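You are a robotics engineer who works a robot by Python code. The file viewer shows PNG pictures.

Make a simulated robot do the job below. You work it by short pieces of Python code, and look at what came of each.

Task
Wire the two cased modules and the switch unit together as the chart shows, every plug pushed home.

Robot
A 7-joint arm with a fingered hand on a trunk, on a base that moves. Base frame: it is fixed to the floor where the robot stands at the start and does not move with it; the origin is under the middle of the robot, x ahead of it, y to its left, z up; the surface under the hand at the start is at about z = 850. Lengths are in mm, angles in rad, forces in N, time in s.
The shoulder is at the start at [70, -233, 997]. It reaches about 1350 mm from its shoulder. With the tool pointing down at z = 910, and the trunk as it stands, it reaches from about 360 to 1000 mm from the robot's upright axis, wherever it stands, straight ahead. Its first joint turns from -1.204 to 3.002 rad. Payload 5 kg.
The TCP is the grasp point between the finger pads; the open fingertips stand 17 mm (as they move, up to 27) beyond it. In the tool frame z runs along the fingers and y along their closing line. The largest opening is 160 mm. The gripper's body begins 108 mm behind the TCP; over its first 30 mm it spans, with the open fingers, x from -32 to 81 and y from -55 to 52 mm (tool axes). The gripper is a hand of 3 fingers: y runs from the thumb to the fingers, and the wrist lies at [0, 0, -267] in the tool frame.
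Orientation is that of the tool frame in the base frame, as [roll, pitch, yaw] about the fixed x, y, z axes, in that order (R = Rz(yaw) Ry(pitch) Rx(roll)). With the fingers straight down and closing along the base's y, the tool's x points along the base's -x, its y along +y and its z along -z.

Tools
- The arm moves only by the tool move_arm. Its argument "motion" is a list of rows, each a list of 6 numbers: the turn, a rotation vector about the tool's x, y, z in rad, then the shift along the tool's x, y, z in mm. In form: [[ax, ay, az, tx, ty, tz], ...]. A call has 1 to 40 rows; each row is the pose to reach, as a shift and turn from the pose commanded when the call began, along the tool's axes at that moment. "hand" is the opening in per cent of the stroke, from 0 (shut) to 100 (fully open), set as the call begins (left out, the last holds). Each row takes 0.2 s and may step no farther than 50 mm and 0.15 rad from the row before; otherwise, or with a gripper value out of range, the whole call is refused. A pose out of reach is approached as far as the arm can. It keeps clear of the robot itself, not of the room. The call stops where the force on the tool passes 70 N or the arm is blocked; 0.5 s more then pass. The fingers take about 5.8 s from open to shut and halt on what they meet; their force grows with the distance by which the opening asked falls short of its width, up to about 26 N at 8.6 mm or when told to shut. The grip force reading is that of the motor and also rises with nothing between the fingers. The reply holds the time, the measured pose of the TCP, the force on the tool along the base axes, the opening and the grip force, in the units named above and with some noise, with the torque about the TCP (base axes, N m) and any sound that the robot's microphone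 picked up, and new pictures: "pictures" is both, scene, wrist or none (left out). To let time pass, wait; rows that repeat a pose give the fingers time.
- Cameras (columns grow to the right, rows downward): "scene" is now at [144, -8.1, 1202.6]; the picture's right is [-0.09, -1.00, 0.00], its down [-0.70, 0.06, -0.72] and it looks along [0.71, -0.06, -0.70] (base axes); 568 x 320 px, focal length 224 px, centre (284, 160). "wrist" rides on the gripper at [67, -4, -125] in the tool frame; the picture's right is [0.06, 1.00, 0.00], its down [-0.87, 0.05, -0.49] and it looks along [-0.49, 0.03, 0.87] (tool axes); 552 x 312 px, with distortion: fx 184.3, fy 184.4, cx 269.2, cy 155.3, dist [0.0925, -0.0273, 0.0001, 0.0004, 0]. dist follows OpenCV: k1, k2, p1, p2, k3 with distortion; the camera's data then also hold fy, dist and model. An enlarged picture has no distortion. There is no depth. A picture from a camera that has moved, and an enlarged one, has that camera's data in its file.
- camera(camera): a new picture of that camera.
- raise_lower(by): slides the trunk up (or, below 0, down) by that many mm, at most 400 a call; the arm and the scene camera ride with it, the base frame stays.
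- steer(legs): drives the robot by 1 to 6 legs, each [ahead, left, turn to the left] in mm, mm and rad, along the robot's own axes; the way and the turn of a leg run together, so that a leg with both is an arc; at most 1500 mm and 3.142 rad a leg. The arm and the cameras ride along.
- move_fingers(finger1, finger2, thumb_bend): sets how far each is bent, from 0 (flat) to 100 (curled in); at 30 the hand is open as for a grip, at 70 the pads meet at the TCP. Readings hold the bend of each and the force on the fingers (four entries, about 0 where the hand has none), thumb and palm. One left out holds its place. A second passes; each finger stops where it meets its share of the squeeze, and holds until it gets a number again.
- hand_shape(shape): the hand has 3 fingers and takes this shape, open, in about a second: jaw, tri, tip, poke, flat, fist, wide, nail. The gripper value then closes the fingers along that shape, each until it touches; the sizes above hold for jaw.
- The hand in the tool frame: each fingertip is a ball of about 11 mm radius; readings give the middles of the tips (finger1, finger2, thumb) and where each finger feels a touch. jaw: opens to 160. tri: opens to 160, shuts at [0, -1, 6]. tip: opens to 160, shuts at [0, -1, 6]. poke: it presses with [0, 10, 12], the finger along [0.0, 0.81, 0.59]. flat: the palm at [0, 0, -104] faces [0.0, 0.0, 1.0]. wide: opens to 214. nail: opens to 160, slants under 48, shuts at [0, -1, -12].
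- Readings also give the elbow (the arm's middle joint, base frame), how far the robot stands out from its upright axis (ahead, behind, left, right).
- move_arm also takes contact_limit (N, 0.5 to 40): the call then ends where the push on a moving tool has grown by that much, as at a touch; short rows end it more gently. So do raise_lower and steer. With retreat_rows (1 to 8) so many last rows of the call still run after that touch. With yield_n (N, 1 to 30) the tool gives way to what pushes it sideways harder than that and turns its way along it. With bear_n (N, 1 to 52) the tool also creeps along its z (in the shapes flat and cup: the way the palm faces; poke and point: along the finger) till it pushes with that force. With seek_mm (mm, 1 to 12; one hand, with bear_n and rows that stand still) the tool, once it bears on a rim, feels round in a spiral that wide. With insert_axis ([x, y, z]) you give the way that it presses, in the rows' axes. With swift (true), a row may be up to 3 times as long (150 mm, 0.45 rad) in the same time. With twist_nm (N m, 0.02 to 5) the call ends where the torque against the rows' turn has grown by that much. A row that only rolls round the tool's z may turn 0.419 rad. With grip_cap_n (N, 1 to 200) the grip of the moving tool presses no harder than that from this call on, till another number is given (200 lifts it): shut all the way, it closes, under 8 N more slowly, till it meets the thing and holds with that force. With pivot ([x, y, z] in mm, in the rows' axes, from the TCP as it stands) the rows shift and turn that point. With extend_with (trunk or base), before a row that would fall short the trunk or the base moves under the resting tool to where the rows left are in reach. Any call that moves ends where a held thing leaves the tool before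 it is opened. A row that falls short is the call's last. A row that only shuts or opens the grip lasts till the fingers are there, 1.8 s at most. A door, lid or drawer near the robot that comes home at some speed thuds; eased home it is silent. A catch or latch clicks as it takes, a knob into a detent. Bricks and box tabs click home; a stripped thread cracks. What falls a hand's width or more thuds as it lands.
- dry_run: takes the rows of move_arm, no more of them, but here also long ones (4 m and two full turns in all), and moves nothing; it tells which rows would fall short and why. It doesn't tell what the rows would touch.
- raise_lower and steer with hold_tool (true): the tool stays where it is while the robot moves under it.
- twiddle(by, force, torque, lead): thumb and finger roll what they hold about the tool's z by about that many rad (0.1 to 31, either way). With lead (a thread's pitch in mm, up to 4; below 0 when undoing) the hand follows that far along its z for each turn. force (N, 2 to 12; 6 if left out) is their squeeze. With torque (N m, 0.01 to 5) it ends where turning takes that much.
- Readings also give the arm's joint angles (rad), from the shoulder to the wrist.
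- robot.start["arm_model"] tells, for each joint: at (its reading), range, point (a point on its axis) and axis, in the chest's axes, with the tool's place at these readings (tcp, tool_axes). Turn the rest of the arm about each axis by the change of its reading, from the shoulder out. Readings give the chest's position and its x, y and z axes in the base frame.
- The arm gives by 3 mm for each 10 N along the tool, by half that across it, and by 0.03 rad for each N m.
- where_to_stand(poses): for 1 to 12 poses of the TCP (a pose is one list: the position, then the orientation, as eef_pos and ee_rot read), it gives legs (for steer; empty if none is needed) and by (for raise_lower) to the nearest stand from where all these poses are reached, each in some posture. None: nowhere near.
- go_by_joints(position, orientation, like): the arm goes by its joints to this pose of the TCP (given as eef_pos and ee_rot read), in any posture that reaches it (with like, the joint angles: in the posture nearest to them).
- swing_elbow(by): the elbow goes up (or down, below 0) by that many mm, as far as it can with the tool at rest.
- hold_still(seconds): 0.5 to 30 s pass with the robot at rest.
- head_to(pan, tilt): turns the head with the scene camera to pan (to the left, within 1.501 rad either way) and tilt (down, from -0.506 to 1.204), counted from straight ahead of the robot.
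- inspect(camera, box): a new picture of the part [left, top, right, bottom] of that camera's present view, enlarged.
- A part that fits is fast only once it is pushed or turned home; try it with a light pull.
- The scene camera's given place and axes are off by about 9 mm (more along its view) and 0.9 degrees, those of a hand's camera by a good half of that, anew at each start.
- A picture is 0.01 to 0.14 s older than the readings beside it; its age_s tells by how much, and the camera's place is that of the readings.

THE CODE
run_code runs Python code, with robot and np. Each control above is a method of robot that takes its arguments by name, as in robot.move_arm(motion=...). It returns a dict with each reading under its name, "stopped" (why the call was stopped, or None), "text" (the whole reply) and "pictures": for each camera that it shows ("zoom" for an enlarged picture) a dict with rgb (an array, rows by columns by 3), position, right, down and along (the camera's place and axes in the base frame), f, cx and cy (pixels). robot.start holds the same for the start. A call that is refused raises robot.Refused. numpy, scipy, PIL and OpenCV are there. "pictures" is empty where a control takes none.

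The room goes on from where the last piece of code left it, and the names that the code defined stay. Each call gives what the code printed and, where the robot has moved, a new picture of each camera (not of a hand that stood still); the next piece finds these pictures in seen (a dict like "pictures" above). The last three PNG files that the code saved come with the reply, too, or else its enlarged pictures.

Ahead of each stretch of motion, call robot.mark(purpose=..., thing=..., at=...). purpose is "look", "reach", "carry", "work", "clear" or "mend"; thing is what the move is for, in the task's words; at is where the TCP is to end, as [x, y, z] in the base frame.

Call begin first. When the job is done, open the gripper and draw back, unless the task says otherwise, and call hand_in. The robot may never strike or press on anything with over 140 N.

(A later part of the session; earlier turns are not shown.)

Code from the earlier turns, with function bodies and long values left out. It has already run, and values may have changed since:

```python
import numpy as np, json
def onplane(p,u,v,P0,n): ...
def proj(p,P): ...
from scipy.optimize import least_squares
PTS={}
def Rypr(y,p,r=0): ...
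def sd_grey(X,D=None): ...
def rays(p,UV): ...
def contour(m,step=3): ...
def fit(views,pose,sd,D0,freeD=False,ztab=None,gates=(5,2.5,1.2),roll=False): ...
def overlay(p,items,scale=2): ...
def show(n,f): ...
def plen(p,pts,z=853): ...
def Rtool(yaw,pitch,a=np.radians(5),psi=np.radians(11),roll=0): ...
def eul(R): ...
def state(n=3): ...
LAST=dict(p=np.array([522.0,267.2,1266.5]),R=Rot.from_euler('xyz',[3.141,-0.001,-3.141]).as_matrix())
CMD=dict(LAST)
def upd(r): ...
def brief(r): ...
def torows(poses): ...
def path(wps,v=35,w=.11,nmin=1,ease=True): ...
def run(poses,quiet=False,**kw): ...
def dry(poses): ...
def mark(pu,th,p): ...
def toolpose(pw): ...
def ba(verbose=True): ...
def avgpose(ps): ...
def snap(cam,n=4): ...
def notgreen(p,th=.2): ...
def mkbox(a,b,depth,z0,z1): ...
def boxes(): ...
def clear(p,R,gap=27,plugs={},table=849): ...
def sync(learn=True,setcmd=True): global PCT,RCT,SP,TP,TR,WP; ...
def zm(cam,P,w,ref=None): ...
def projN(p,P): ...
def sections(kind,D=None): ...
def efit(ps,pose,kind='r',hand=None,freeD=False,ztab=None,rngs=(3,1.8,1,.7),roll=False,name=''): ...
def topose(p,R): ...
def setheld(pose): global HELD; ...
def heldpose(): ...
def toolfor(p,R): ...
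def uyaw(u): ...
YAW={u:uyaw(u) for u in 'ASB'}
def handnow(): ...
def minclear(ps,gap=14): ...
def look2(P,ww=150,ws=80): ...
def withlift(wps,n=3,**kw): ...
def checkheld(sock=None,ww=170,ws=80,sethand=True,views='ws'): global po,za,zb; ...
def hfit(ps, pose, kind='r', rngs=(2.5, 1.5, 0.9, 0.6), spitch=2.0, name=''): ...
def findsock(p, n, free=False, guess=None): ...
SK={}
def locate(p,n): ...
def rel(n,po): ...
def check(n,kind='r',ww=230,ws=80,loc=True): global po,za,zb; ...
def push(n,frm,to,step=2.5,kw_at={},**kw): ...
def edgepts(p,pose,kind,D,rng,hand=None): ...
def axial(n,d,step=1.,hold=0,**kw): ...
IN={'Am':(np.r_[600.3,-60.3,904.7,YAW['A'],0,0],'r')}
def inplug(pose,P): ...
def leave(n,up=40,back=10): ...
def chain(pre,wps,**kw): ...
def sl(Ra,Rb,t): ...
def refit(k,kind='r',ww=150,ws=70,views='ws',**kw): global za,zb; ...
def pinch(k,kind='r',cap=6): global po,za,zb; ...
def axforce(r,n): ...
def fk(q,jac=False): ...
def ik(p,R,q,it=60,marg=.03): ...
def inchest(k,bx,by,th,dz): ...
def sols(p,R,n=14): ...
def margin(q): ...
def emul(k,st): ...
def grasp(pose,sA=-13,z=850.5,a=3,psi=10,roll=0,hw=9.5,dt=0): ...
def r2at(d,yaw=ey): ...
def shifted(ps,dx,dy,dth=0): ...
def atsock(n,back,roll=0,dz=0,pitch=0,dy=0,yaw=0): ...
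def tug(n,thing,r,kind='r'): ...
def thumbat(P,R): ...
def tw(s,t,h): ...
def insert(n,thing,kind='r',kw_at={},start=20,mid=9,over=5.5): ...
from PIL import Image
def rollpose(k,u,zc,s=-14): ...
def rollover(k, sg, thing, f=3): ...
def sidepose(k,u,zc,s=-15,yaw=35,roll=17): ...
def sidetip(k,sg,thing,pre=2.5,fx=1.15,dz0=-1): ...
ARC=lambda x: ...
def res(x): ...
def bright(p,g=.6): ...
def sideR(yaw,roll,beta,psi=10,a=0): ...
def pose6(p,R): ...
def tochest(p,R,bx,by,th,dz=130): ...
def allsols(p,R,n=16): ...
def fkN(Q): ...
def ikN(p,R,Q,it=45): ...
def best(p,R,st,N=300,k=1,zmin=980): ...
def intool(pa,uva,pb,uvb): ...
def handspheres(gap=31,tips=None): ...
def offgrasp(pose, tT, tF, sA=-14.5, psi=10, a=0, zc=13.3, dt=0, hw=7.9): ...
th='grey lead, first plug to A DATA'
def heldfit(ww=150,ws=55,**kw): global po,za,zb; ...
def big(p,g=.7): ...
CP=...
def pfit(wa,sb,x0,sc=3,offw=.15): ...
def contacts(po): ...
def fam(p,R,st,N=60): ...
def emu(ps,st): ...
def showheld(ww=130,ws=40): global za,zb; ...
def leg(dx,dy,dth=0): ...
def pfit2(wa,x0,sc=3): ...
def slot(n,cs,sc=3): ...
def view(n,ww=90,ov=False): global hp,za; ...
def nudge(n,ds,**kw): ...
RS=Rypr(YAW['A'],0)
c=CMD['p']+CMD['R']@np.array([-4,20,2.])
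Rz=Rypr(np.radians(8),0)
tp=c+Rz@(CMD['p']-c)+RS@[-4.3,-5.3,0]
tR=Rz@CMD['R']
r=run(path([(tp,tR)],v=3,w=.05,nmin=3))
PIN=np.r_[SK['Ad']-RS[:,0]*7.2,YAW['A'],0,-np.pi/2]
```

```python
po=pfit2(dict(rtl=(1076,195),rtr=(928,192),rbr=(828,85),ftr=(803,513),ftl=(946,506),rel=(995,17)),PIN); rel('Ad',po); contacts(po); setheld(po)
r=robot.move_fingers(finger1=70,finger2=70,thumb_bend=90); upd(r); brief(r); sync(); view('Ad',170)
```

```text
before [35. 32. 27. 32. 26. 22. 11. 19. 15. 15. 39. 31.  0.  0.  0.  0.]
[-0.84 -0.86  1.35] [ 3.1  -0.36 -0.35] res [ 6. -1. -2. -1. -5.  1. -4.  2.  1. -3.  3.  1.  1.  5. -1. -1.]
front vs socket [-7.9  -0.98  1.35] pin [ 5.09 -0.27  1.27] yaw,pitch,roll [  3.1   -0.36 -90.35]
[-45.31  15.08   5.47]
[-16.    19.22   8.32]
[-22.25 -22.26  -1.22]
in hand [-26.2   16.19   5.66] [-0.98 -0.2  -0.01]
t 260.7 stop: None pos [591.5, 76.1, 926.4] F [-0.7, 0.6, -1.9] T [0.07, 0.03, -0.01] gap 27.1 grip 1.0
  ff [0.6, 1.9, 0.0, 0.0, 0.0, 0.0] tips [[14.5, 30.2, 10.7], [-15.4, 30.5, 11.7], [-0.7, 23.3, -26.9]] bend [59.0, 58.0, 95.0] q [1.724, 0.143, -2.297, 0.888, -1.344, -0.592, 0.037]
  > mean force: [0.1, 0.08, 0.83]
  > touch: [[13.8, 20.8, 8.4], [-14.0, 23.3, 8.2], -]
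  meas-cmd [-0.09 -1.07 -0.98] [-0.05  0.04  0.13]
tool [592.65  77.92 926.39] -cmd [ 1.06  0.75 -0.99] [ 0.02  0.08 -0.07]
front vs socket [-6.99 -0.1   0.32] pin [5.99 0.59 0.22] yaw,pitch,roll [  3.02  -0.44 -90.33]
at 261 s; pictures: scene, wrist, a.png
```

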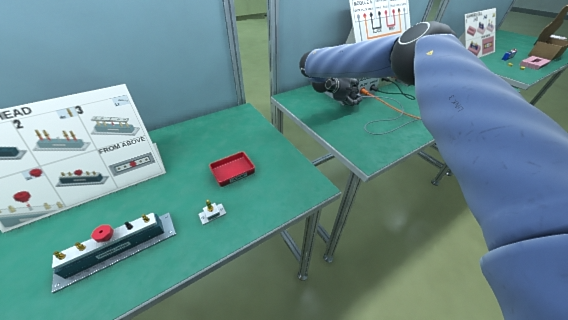

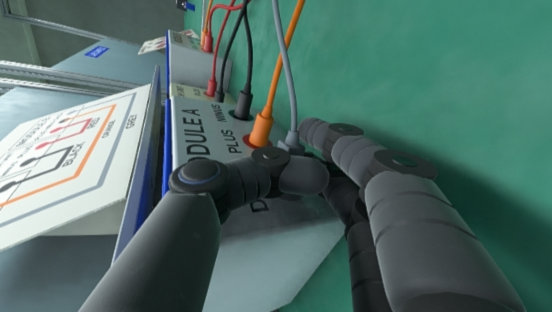

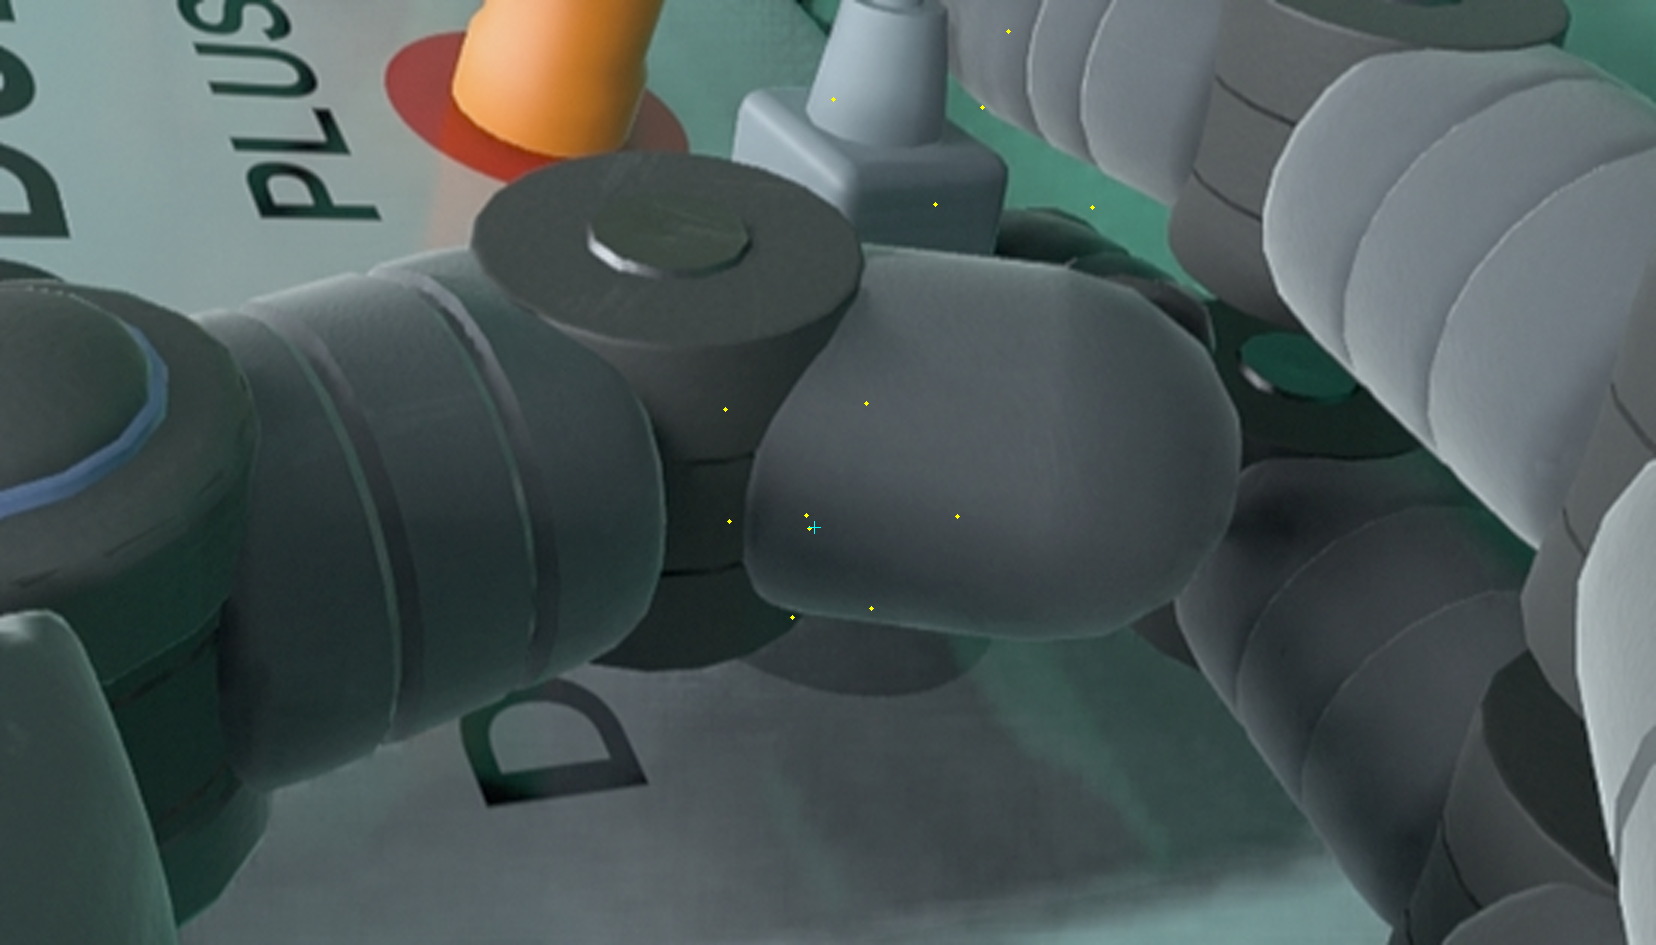

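```python
mark('mend',th+': grip it anew',CMD['p']+RS@[0,10,3])
r=robot.move_fingers(finger1=53,finger2=53); upd(r); brief(r)
r=nudge('Ad',[(0,2,0),(0,6,1),(0,10,2.5)])
r=robot.move_fingers(thumb_bend=78); upd(r); brief(r); sync(); view('Ad',170)
```

```text
t 262.0 stop: None pos [592.3, 76.7, 927.1] F [-1.3, 0.3, -0.3] T [-0.01, -0.02, -0.02] gap 35.0 grip 0.1
  ff [0.0, 0.0, 0.2, 0.1, 0.1, 0.1] tips [[14.2, 45.5, 6.6], [-15.3, 46.2, 6.4], [0.0, 24.3, -35.4]] bend [53.0, 52.0, 92.0] q [1.724, 0.143, -2.297, 0.888, -1.344, -0.59, 0.035]
  > mean force: [-0.37, 0.57, -0.6]
  meas-cmd [-0.35 -1.22  0.71] [ 0.15 -0.05  0.05]
t 263.1 stop: None pos [593.3, 87.3, 929.2] F [-0.1, 0.2, 0.2] T [0.0, -0.02, 0.01] gap 35.0 grip 0.0
  ff [0.0, 0.0, 0.0, 0.0, 0.1, 0.1] tips [[14.2, 45.5, 6.6], [-15.2, 43.9, 6.4], [0.0, 24.3, -35.4]] bend [53.0, 53.0, 92.0] q [1.73, 0.14, -2.29, 0.906, -1.365, -0.593, 0.052]
  > joints allow a turn about the tool's z of: [6.283, -3.142]
  meas-cmd [-0.89 -0.5   0.31] [ 0.15 -0.05  0.05]
t 264.4 stop: None pos [593.2, 87.4, 929.4] F [0.1, -0.2, 0.3] T [0.02, 0.03, 0.03] gap 29.6 grip 0.1
  ff [0.0, 0.0, 0.1, 0.1, 0.1, 0.1] tips [[14.2, 45.5, 6.6], [-15.2, 43.9, 6.4], [0.1, 11.4, -18.0]] bend [53.0, 53.0, 80.0] q [1.73, 0.14, -2.29, 0.906, -1.365, -0.593, 0.054]
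  > mean force: [-0.11, -0.08, -0.08]
  meas-cmd [-0.99 -0.4   0.51] [ 0.15 -0.05  0.05]
tool [593.25  87.93 930.66] -cmd [-0.94  0.14  1.78] [ 0.1  -0.01  0.1 ]
front vs socket [-7.95  9.97  4.61] pin [ 5.03 10.67  4.51] yaw,pitch,roll [  3.12  -0.44 -90.23]
at 264 s; pictures: scene, wrist, a.png
```

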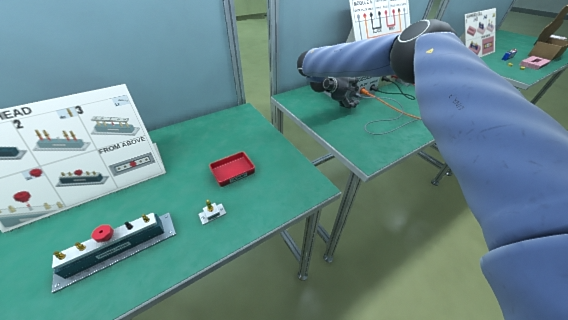

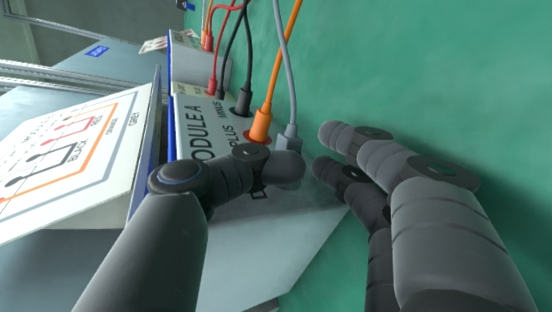

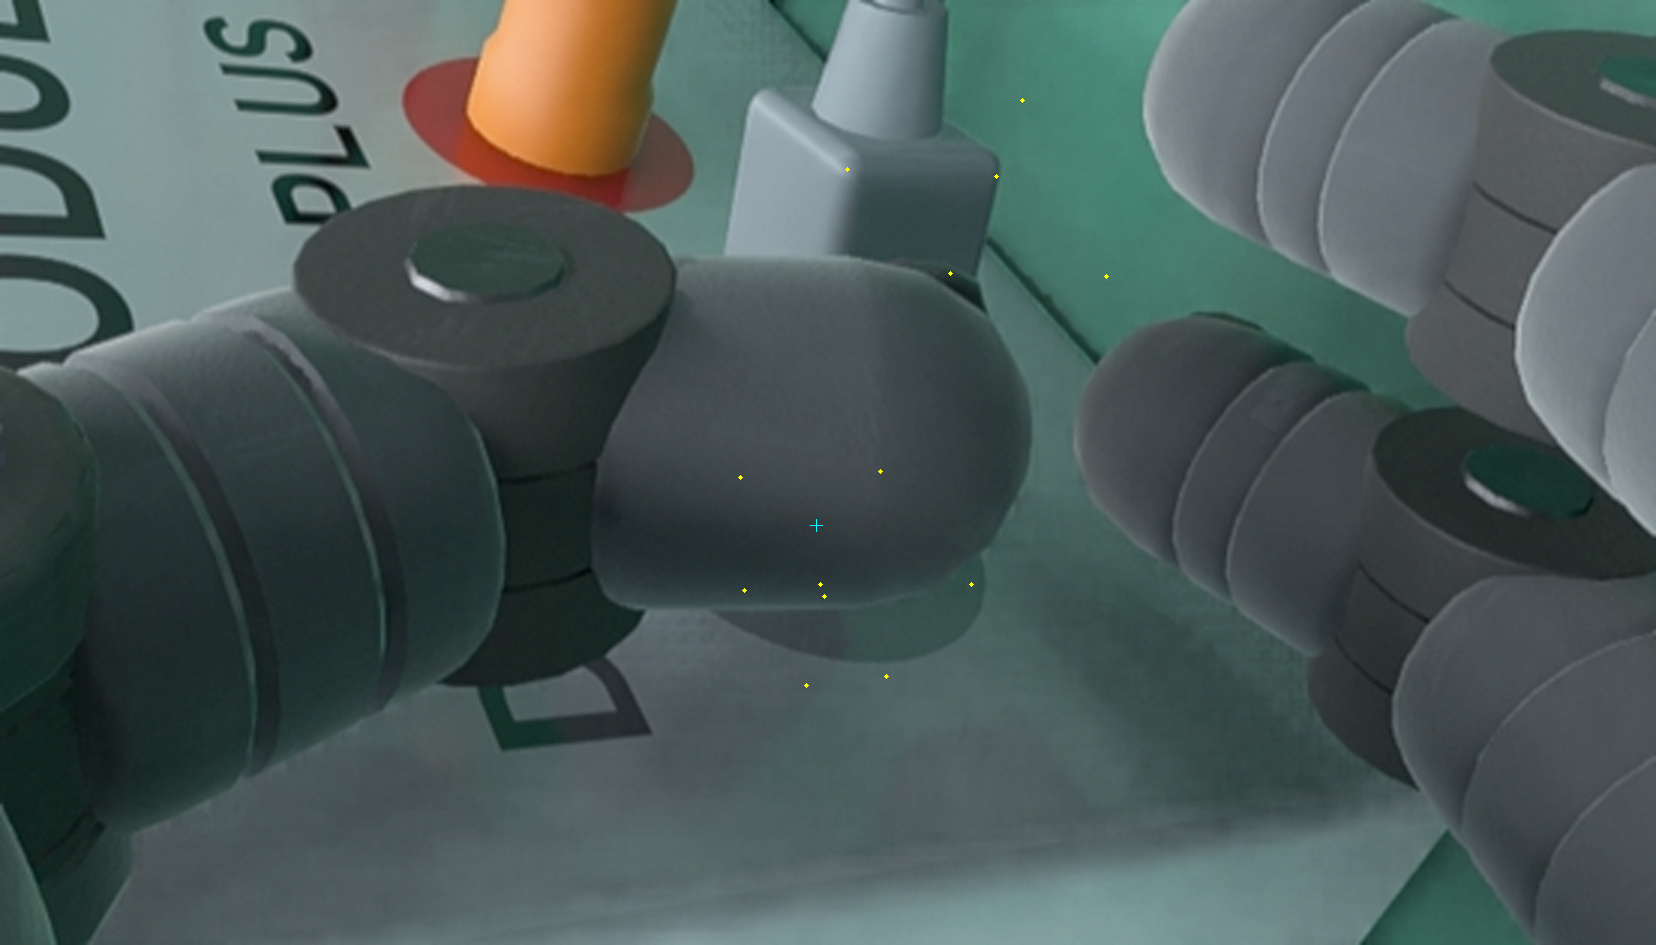

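```python
r=robot.hold_still(seconds=0.9); upd(r); brief(r); sync(); za=zm('wrist',SK['Ad']-RS[:,0]*18,130,WP); Image.fromarray(big(za,.8)).save('a.png')
```

```text
t 265.3 stop: None pos [593.2, 87.4, 929.4] F [0.4, 0.6, 1.0] T [0.01, 0.0, 0.01] gap 30.9 grip 0.1
  ff [0.0, 0.0, 0.0, 0.0, 0.0, 0.1] tips [[14.2, 45.5, 6.6], [-15.2, 43.9, 6.4], [0.8, 9.5, -19.3]] bend [53.0, 53.0, 79.0] q [1.73, 0.14, -2.29, 0.906, -1.365, -0.593, 0.054]
  > mean force: [-0.18, -0.06, 0.01]
  meas-cmd [-0.05 -0.53 -1.26] [ 0.04 -0.03 -0.05]
tool [593.26  87.93 930.65] -cmd [ 0.    0.   -0.01] [-0.  0.  0.]
at 265 s; pictures: scene, wrist, a.png
```

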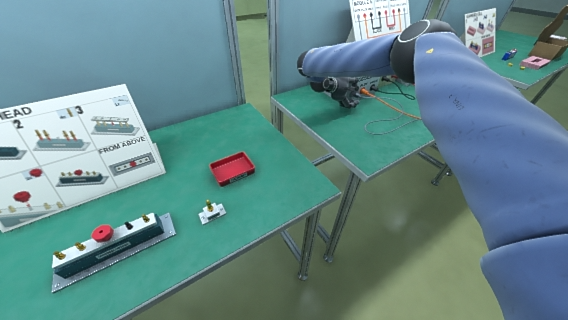

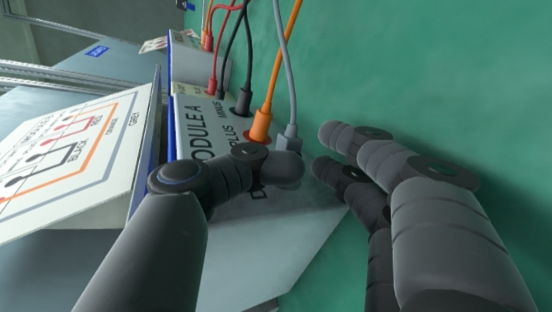

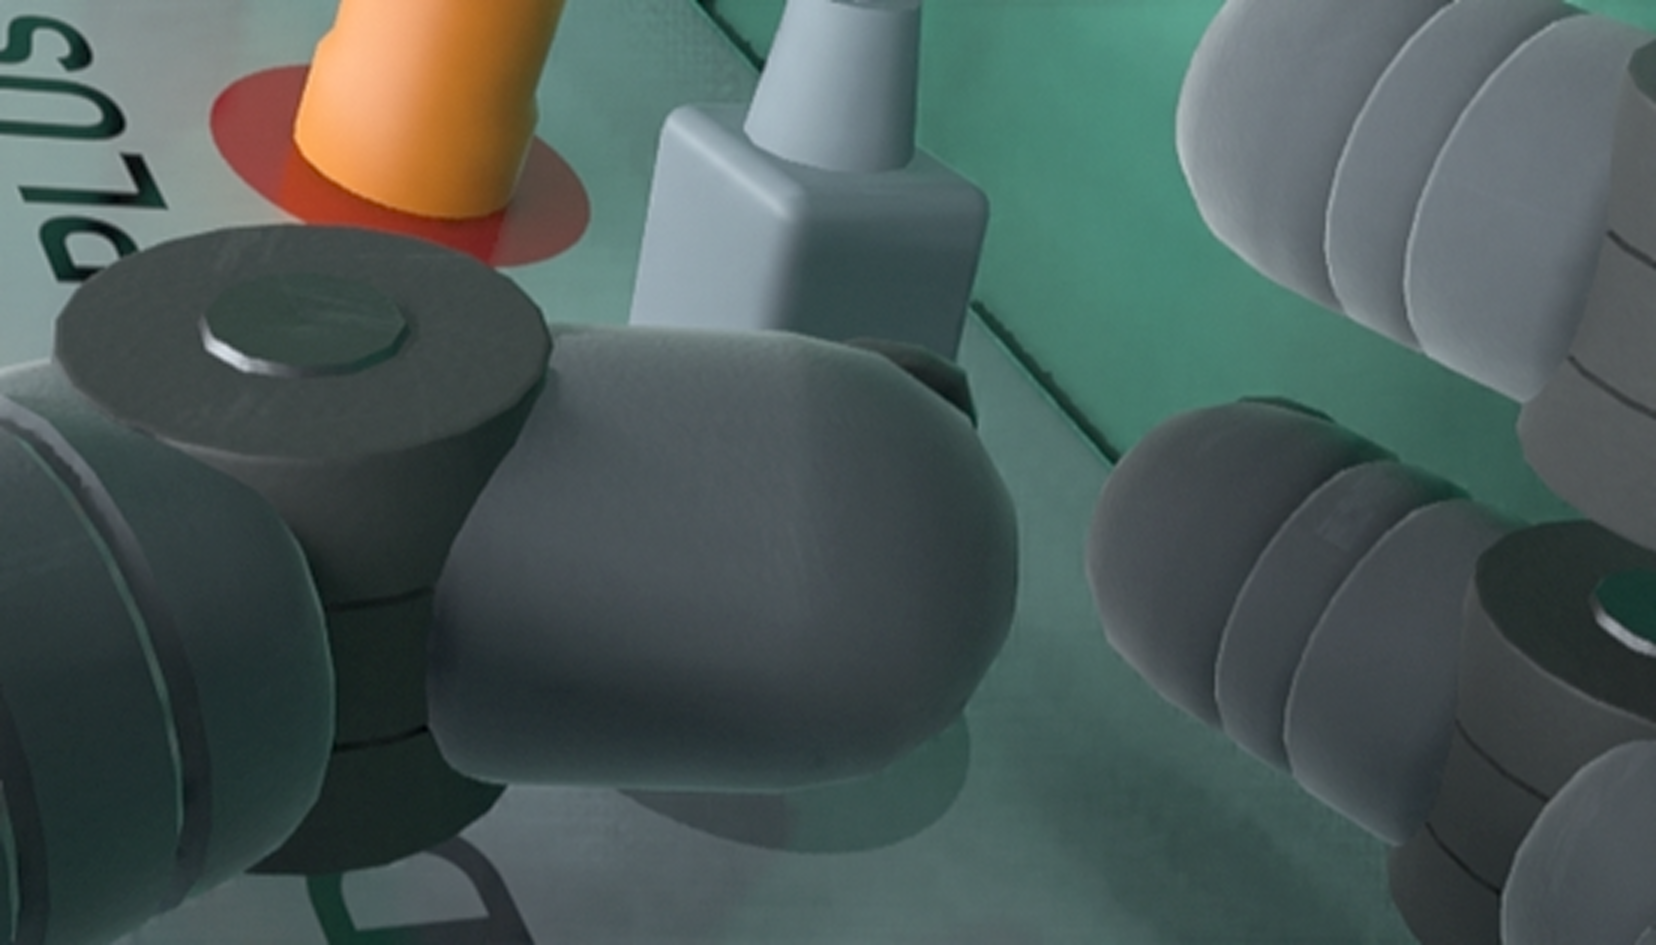

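```python
r=robot.move_fingers(thumb_bend=74); upd(r); brief(r); sync(); za=zm('wrist',SK['Ad']-RS[:,0]*18,140,WP); Image.fromarray(big(za,.8)).save('a.png')
```

```text
t 266.5 stop: None pos [593.2, 87.4, 929.4] F [-0.5, -0.4, -0.1] T [-0.03, 0.01, 0.0] gap 34.2 grip 0.0
  ff [0.1, 0.0, 0.1, 0.0, 0.0, 0.1] tips [[14.2, 45.5, 6.6], [-15.2, 43.9, 6.4], [-0.2, -1.0, -1.0]] bend [53.0, 53.0, 74.0] q [1.73, 0.14, -2.29, 0.906, -1.365, -0.593, 0.054]
  > mean force: [-0.06, 0.22, 0.13]
  meas-cmd [-0.06 -0.53 -1.25] [ 0.04 -0.04 -0.05]
tool [593.25  87.93 930.64] -cmd [-0.   -0.01 -0.01] [-0. -0. -0.]
at 267 s; pictures: scene, wrist, a.png
```

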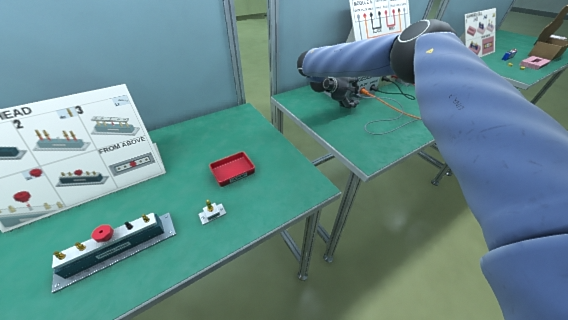

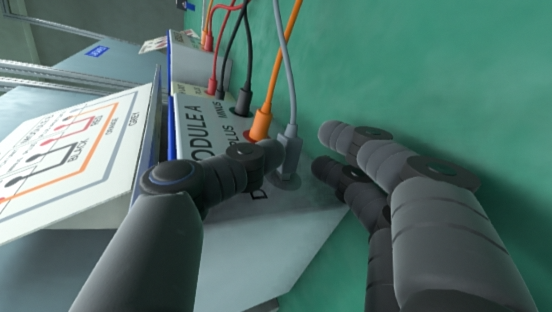

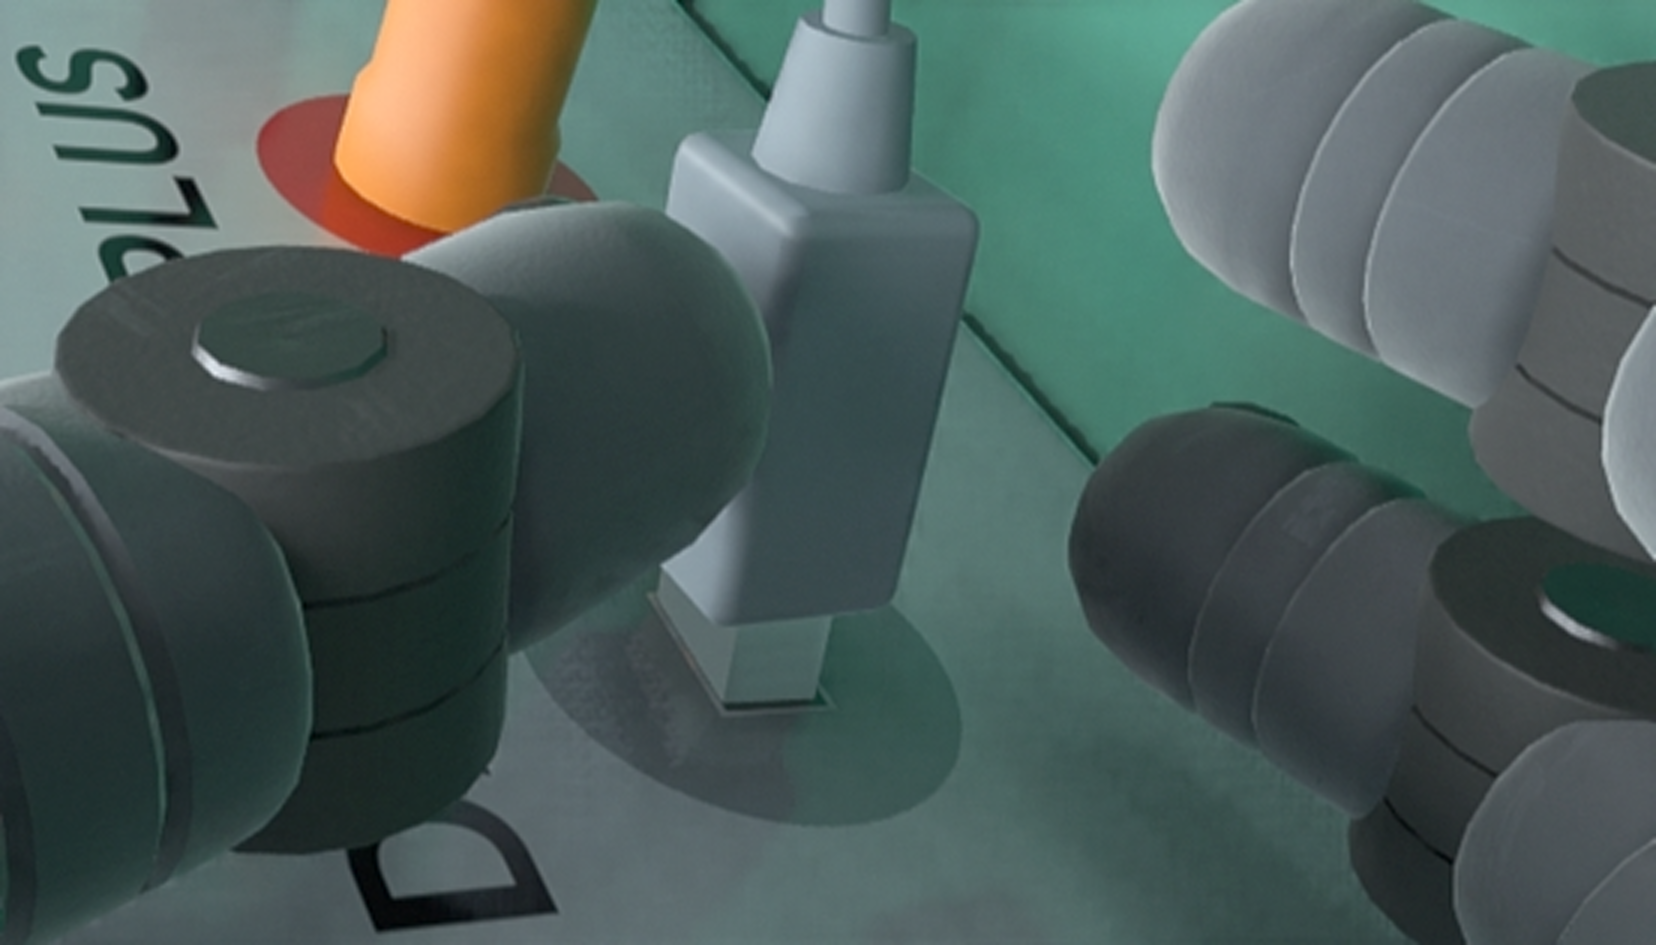

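```python
RS=Rypr(YAW['A'],0)
c1=onplane(za,(724-1)/3,(709-1)/3,SK['Ad'],RS[:,0]); c2=onplane(za,(827-1)/3,(704-1)/3,SK['Ad'],RS[:,0]); SKn=(c1+c2)/2-RS[:,1]*6.6; print(RS.T@(SKn-SK['Ad']),np.linalg.norm(c1-c2)); SK['Ad']=SKn
PIN=np.r_[SK['Ad']-RS[:,0]*8.7,YAW['A'],-.1,-np.pi/2]
po=pfit2(dict(rtl=(977,222),rtr=(797,220),rbr=(688,134),ftr=(722,624),ftl=(890,603),rel=(858,30)),PIN); rel('Ad',po); contacts(po)
back=-(RS.T@(po[:3]-SK['Ad']))[0]; PIN=np.r_[SK['Ad']-RS[:,0]*back,YAW['A'],0,-np.pi/2]; Rp=Rypr(*PIN[3:])
print('level plug'); contacts(PIN)
# thumb (about (0,0,-2) when loaded) to (-22.5,-18.3,-1.5)
tp=PIN[:3]+Rp@[-22.5,-18.8,-1.5]-TR@np.array([0,0,-2.]); print(RS.T@(tp-TP))
for t in([15,34,9],[-15,34,9],[15,45,6],[-15,45,6],[0,-1,-1]): print(Rp.T@(tp+TR@t-PIN[:3]))
```

```text
[-0.   -1.39  0.95] 9.16167457488573
before [64. 44. 54. 55. 55. 16. 15. 12. 22. 11. 76. 38.  0.  0.  0.  0.]
[-0.21  0.41  2.44] [ 8.12 -0.19  0.1 ] res [ 8. -5. -2.  6. -5.  1. -7.  2.  2. -2.  3. -2.  2. 12. -0.  0.]
front vs socket [-8.97  0.37  2.44] pin [3.83 2.2  1.1 ] yaw,pitch,roll [  8.12  -5.92 -89.9 ]
[-40.13  21.97  22.28]
[-10.72  23.08  21.49]
[-21.82 -22.11  10.07]
level plug
[-44.91  15.23  16.5 ]
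[-15.95  19.37  19.84]
[-20.64 -26.7    7.56]
[ -1.4  -10.33  -7.45]
[-44.37  13.18  -0.51]
[-15.18  18.95   3.33]
[-46.99  21.83   6.43]
[-17.81  27.6   10.27]
[-22.23 -19.3   -2.8 ]
at 267 s; pictures: none, as the robot has not moved
```

```python
mark('mend',th+': grip it anew',TP+RS@[-1.2,-12,-7])
r=nudge('Ad',[(-.3,-2.5,-1),(-.8,-7,-2),(-1.2,-10.5,-3),(-1.2,-12,-5),(-1.2,-12,-6.5)],grip_cap_n=20)
r=robot.move_fingers(finger1=68,finger2=68,thumb_bend=77); upd(r); brief(r); sync(setcmd=False)
za=zm('wrist',SK['Ad']-RS[:,0]*18,140,WP); Image.fromarray(big(za,.8)).save('a.png'); contacts(PIN)
```

```text
t 268.0 stop: None pos [592.1, 75.2, 920.2] F [0.2, 0.7, 1.2] T [-0.01, 0.0, 0.03] gap 36.6 grip 0.2
  ff [0.0, 0.0, 0.1, 0.1, 0.1, 0.1] tips [[14.2, 45.5, 6.6], [-15.2, 43.9, 6.4], [-0.2, -4.8, 1.1]] bend [53.0, 53.0, 73.0] q [1.716, 0.143, -2.295, 0.878, -1.337, -0.593, 0.03]
  > joints allow a turn about the tool's z of: [6.283, -3.142]
  meas-cmd [ 1.88 -1.06 -3.94] [ 0.05 -0.03 -0.05]
t 269.1 stop: None pos [590.6, 75.5, 920.6] F [-1.2, 1.4, -0.1] T [0.0, 0.01, 0.01] gap 20.5 grip 7.3
  ff [3.0, 4.3, 0.1, 0.0, 7.5, 0.1] tips [[14.8, 30.5, 8.9], [-15.2, 30.7, 9.0], [0.3, -0.5, -1.1]] bend [59.0, 60.0, 76.0] q [1.717, 0.145, -2.295, 0.883, -1.339, -0.595, 0.031]
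  > mean force: [-0.04, -0.02, 0.19]
  > touch: [[14.2, 22.0, 11.0], [-13.1, 21.8, 6.5], [-1.5, 8.3, 3.1]]
  meas-cmd [ 0.38 -0.76 -3.54] [ 0.05 -0.03 -0.05]
tool [591.11  77.06 921.69] -cmd [ 0.89  0.8  -2.45] [-0.01  0.06 -0.03]
[-42.46  11.52  -2.48]
[-13.32  17.55   1.33]
[-21.69 -17.44  -3.3 ]
at 269 s; pictures: scene, wrist, a.png
```

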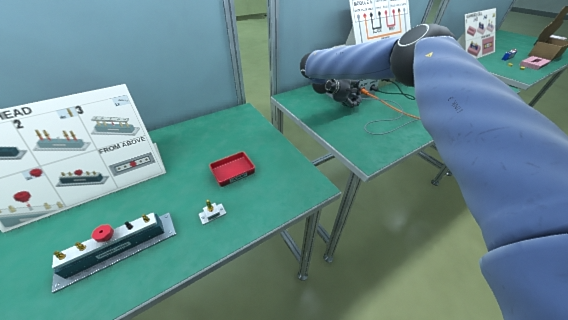

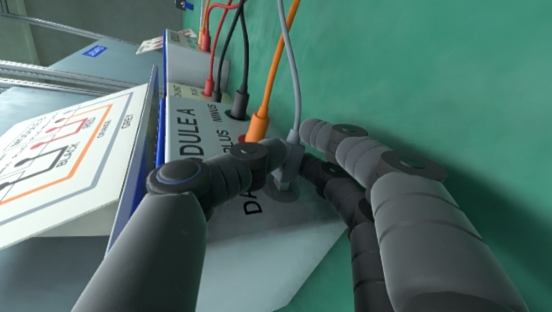

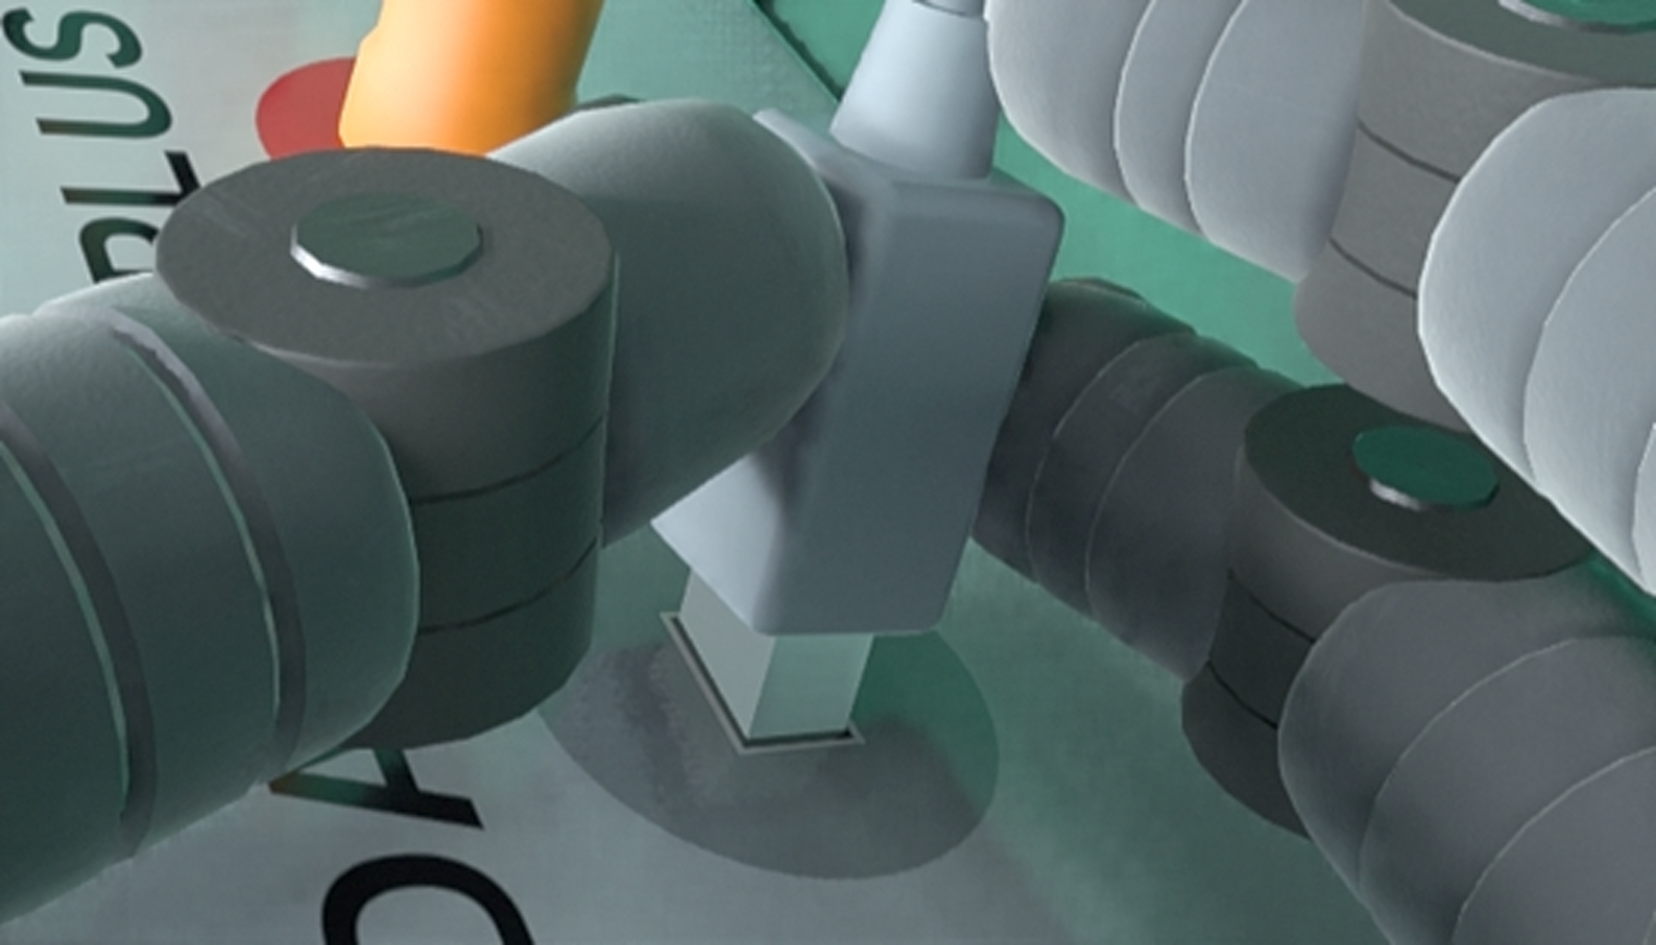

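```python
def slot3(n,a,b,sg=-1):
    RS=Rypr(YAW[n[0]],0); c1=onplane(za,(a[0]-1)/3,(a[1]-1)/3,SK[n],RS[:,0]); c2=onplane(za,(b[0]-1)/3,(b[1]-1)/3,SK[n],RS[:,0]); S_=(c1+c2)/2; print('slot',RS.T@(S_-SK[n]),RS.T@(c1-c2)); SK[n]=S_
slot3('Ad',(668,617),(857,739))
po=pfit2(dict(rtl=(1063,213),rtr=(883,195),rbr=(763,112),ftr=(763,631),ftl=(938,627)),np.r_[SK['Ad']-RS[:,0]*10,YAW['A']+.05,0,-np.pi/2]); rel('Ad',po); contacts(po); setheld(po)
TIPS=LAST['r']['fingertips']; print(clear(*atsock('Ad',0,roll=-90),plugs=IN,table=850))
```

```text
slot [-0.    1.2  -0.16] [ -0.   -13.24   9.3 ]
before [58. 39. 41. 50. 39.  3.  5. 16. 15.  8.  0.  0.  0.  0.]
[-0.08  0.46  1.66] [ 7.31  0.49 -0.43] res [14. -3. -1.  4. -8. -8. -8.  7.  3. -0.  6. 11.  1. -1.]
front vs socket [-10.15   0.45   1.66] pin [2.65 2.74 1.77] yaw,pitch,roll [ 10.17   0.49 -90.43]
[-41.47  12.65   3.33]
[-12.17  18.93   1.97]
[-20.92 -16.11  -1.37]
in hand [-23.36  10.99   1.57] [-0.98 -0.16 -0.13]
{'A': (-7.3, 2), 'Ap': [53.5, 52.7, 47.6], 'table': [23.2, 17.0, 59.9]}
at 269 s; pictures: none, as the robot has not moved
```

```python
def sfit(n,wa,roll0,back0=8):
    RS=Rypr(YAW[n[0]],0); d=SK[n]-za['position']; d/=np.linalg.norm(d)
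    def pose(x):
        R_=Rypr(YAW[n[0]]+x[2],x[3],np.radians(roll0)+x[4]); return np.r_[SK[n]+d*x[0]+RS@[0,x[5],x[6]]-R_[:,0]*x[1],YAW[n[0]]+x[2],x[3],np.radians(roll0)+x[4]]
    def res(x):
        P=pose(x); R_=Rypr(*P[3:]); return np.concatenate([np.array(proj(za,P[:3]+R_@np.array(CP[k])))*3+1-uv for k,uv in wa.items()]+[[x[0]*.7],x[5:]*12,np.degrees(x[2:5])*.3])
    s=least_squares(res,[0,back0,0,0,0,0,0],x_scale=[1,1,.03,.03,.03,1,1]); x=s.x
    print('depth',x[0].round(1),'back',x[1].round(1),'ypr',np.degrees(x[2:5]),'off',x[5:],'res',s.fun.round(0)); P=pose(x); SK[n]=SK[n]+d*x[0]; return P
findsock(za,'Ad',guess=SK['Ad'])
po=sfit('Ad',dict(rtl=(1063,213),rtr=(883,195),rbr=(763,112),ftr=(763,631),ftl=(938,627)),-90,10); contacts(po); setheld(po)
print(clear(TP+RS[:,0]*10,TR,plugs=IN,table=850), RS.T@(SK['Ad']-PTS['Ad']))
```

```text
Ad ring off [1.05 0.24] radius 17.71 inliers 88
depth 0.7 back 8.1 ypr [13.35  2.67 -0.48] off [ 0.05 -0.08] res [ 5.  0.  1. -0. -4.  4. -3. -2.  1. -2.  0.  1. -1.  4.  1. -0.]
[-43.61   8.44   8.82]
[-14.69  15.85   5.86]
[-22.26 -19.51   2.99]
in hand [-26.17  11.57   5.13] [-0.97 -0.18 -0.19]
{'A': (-0.5, 2), 'Ap': [47.1, 50.1, 44.7], 'table': [24.3, 18.3, 61.4]} [-0.53  0.04  1.35]
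at 269 s; pictures: none, as the robot has not moved
```

```python
mark('work',th,CMD['p']+RS@[10,5,0])
r=nudge('Ad',[(.9*i,1.0*i,.15*i) for i in range(1,6)],contact_limit=8); sync(setcmd=False)
za=zm('wrist',SK['Ad']-RS[:,0]*18,140,WP); Image.fromarray(big(za,.8)).save('a.png')
```

```text
t 270.6 stop: None pos [592.4, 78.1, 922.1] F [-6.9, 0.4, -1.1] T [-0.05, 0.15, -0.05] gap 18.9 grip 7.3
  ff [2.9, 5.2, 0.0, 0.0, 6.6, 0.1] tips [[15.2, 29.8, 8.9], [-15.0, 30.0, 10.2], [0.2, -0.1, 0.8]] bend [60.0, 59.0, 72.0] q [1.716, 0.136, -2.293, 0.874, -1.347, -0.592, 0.03]
  > touch: [[15.7, 21.1, 10.9], [-13.0, 23.3, 7.2], [-2.1, 7.9, 5.9]]
  > joints allow a turn about the tool's z of: [6.283, -3.142]
  meas-cmd [-3.04 -2.4  -2.79] [ 0.    0.37 -0.15]
tool [592.16  79.33 923.94] -cmd [-3.27 -1.18 -0.95] [-0.11  0.44 -0.24]
at 271 s; pictures: scene, wrist, a.png
```

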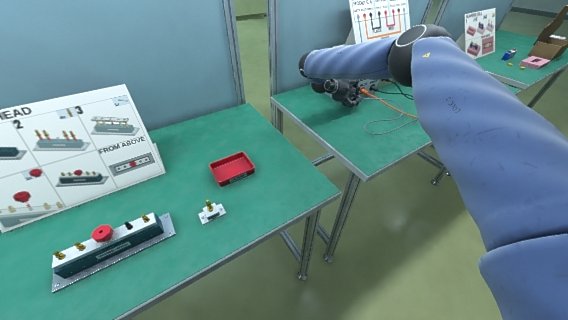

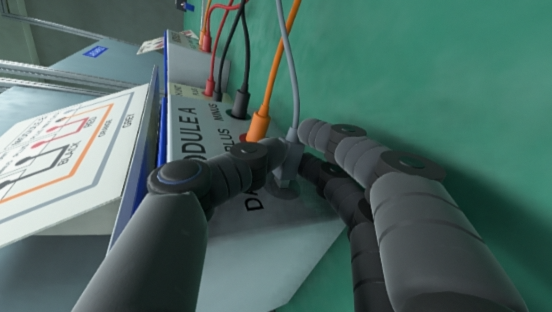

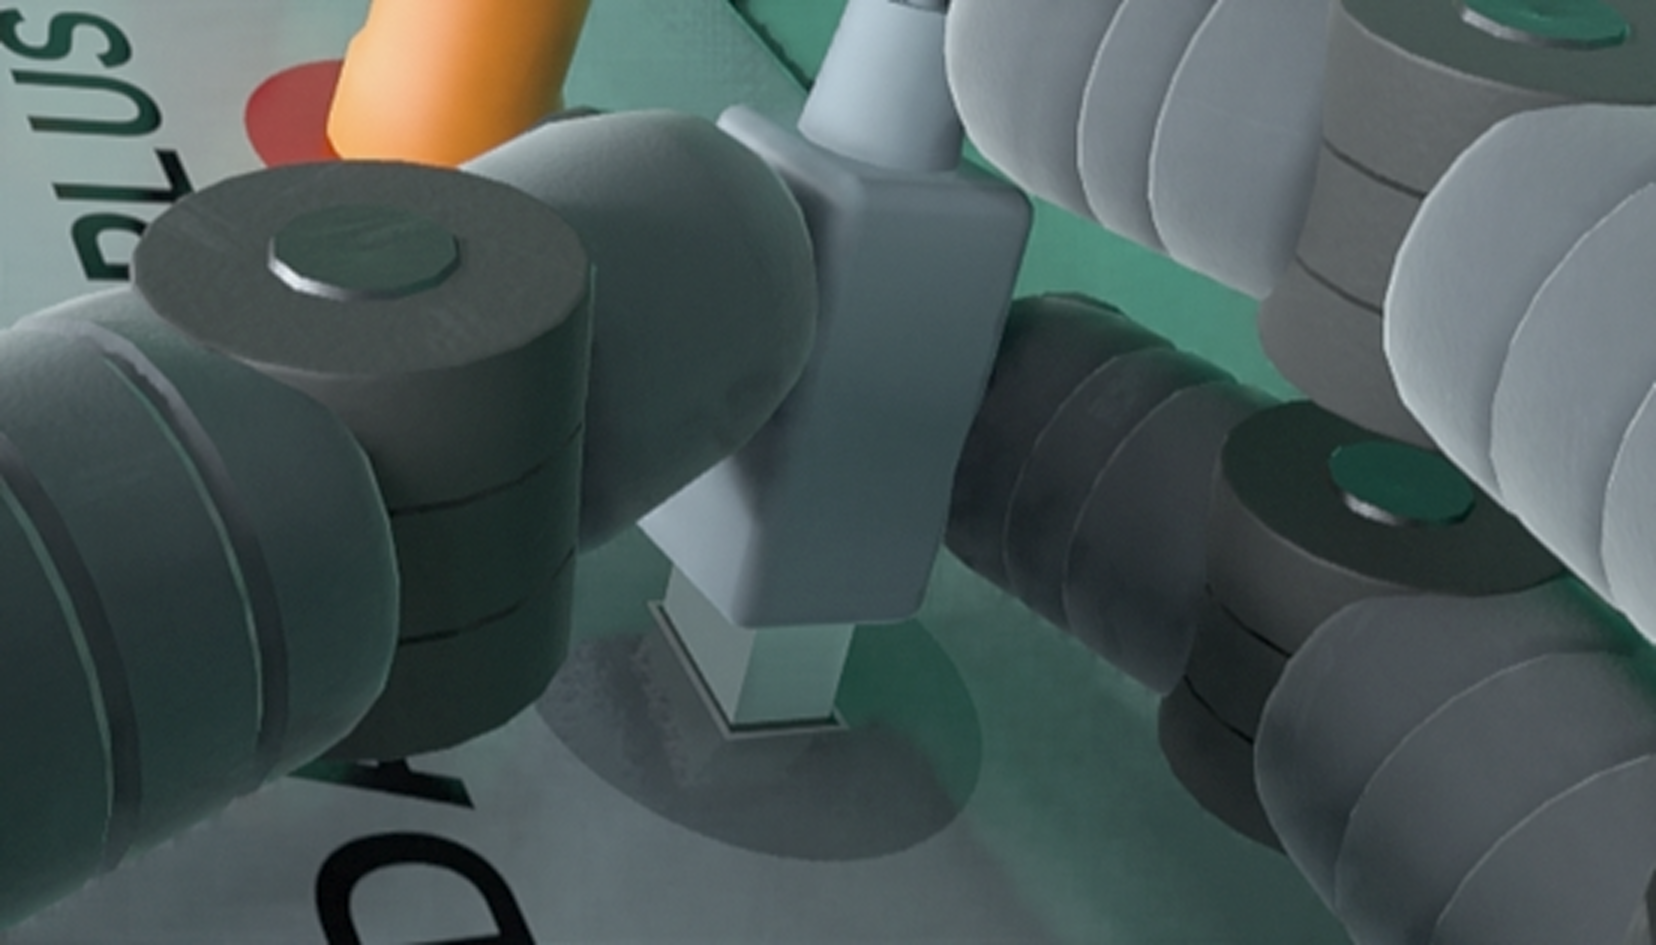

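```python
slot3('Ad',(655,606),(842,725)); findsock(za,'Ad',guess=SK['Ad'])
po=sfit('Ad',dict(rtl=(1031,203),rtr=(851,188),rbr=(732,106),ftr=(742,623),ftl=(916,616)),-90,9); contacts(po); setheld(po)
zs=zm('scene',SK['Ad']-RS[:,0]*25,30,SP); Image.fromarray(big(zs,.8)).save('a.png')
```

```text
slot [-0.   -0.31  0.25] [  0.   -13.23   9.43]
Ad ring off [0.98 0.23] radius 17.93 inliers 79
depth -1.1 back 7.7 ypr [13.16  0.8  -0.29] off [-0.04  0.07] res [ 6. -1.  0. -0. -4.  5. -3. -2.  2. -2. -1. -1.  1.  4.  0. -0.]
[-42.36   8.05  10.23]
[-13.28  15.2    6.12]
[-21.77 -18.63   3.23]
in hand [-25.26  11.82   7.22] [-0.97 -0.15 -0.18]
at 271 s; pictures: a.png
```

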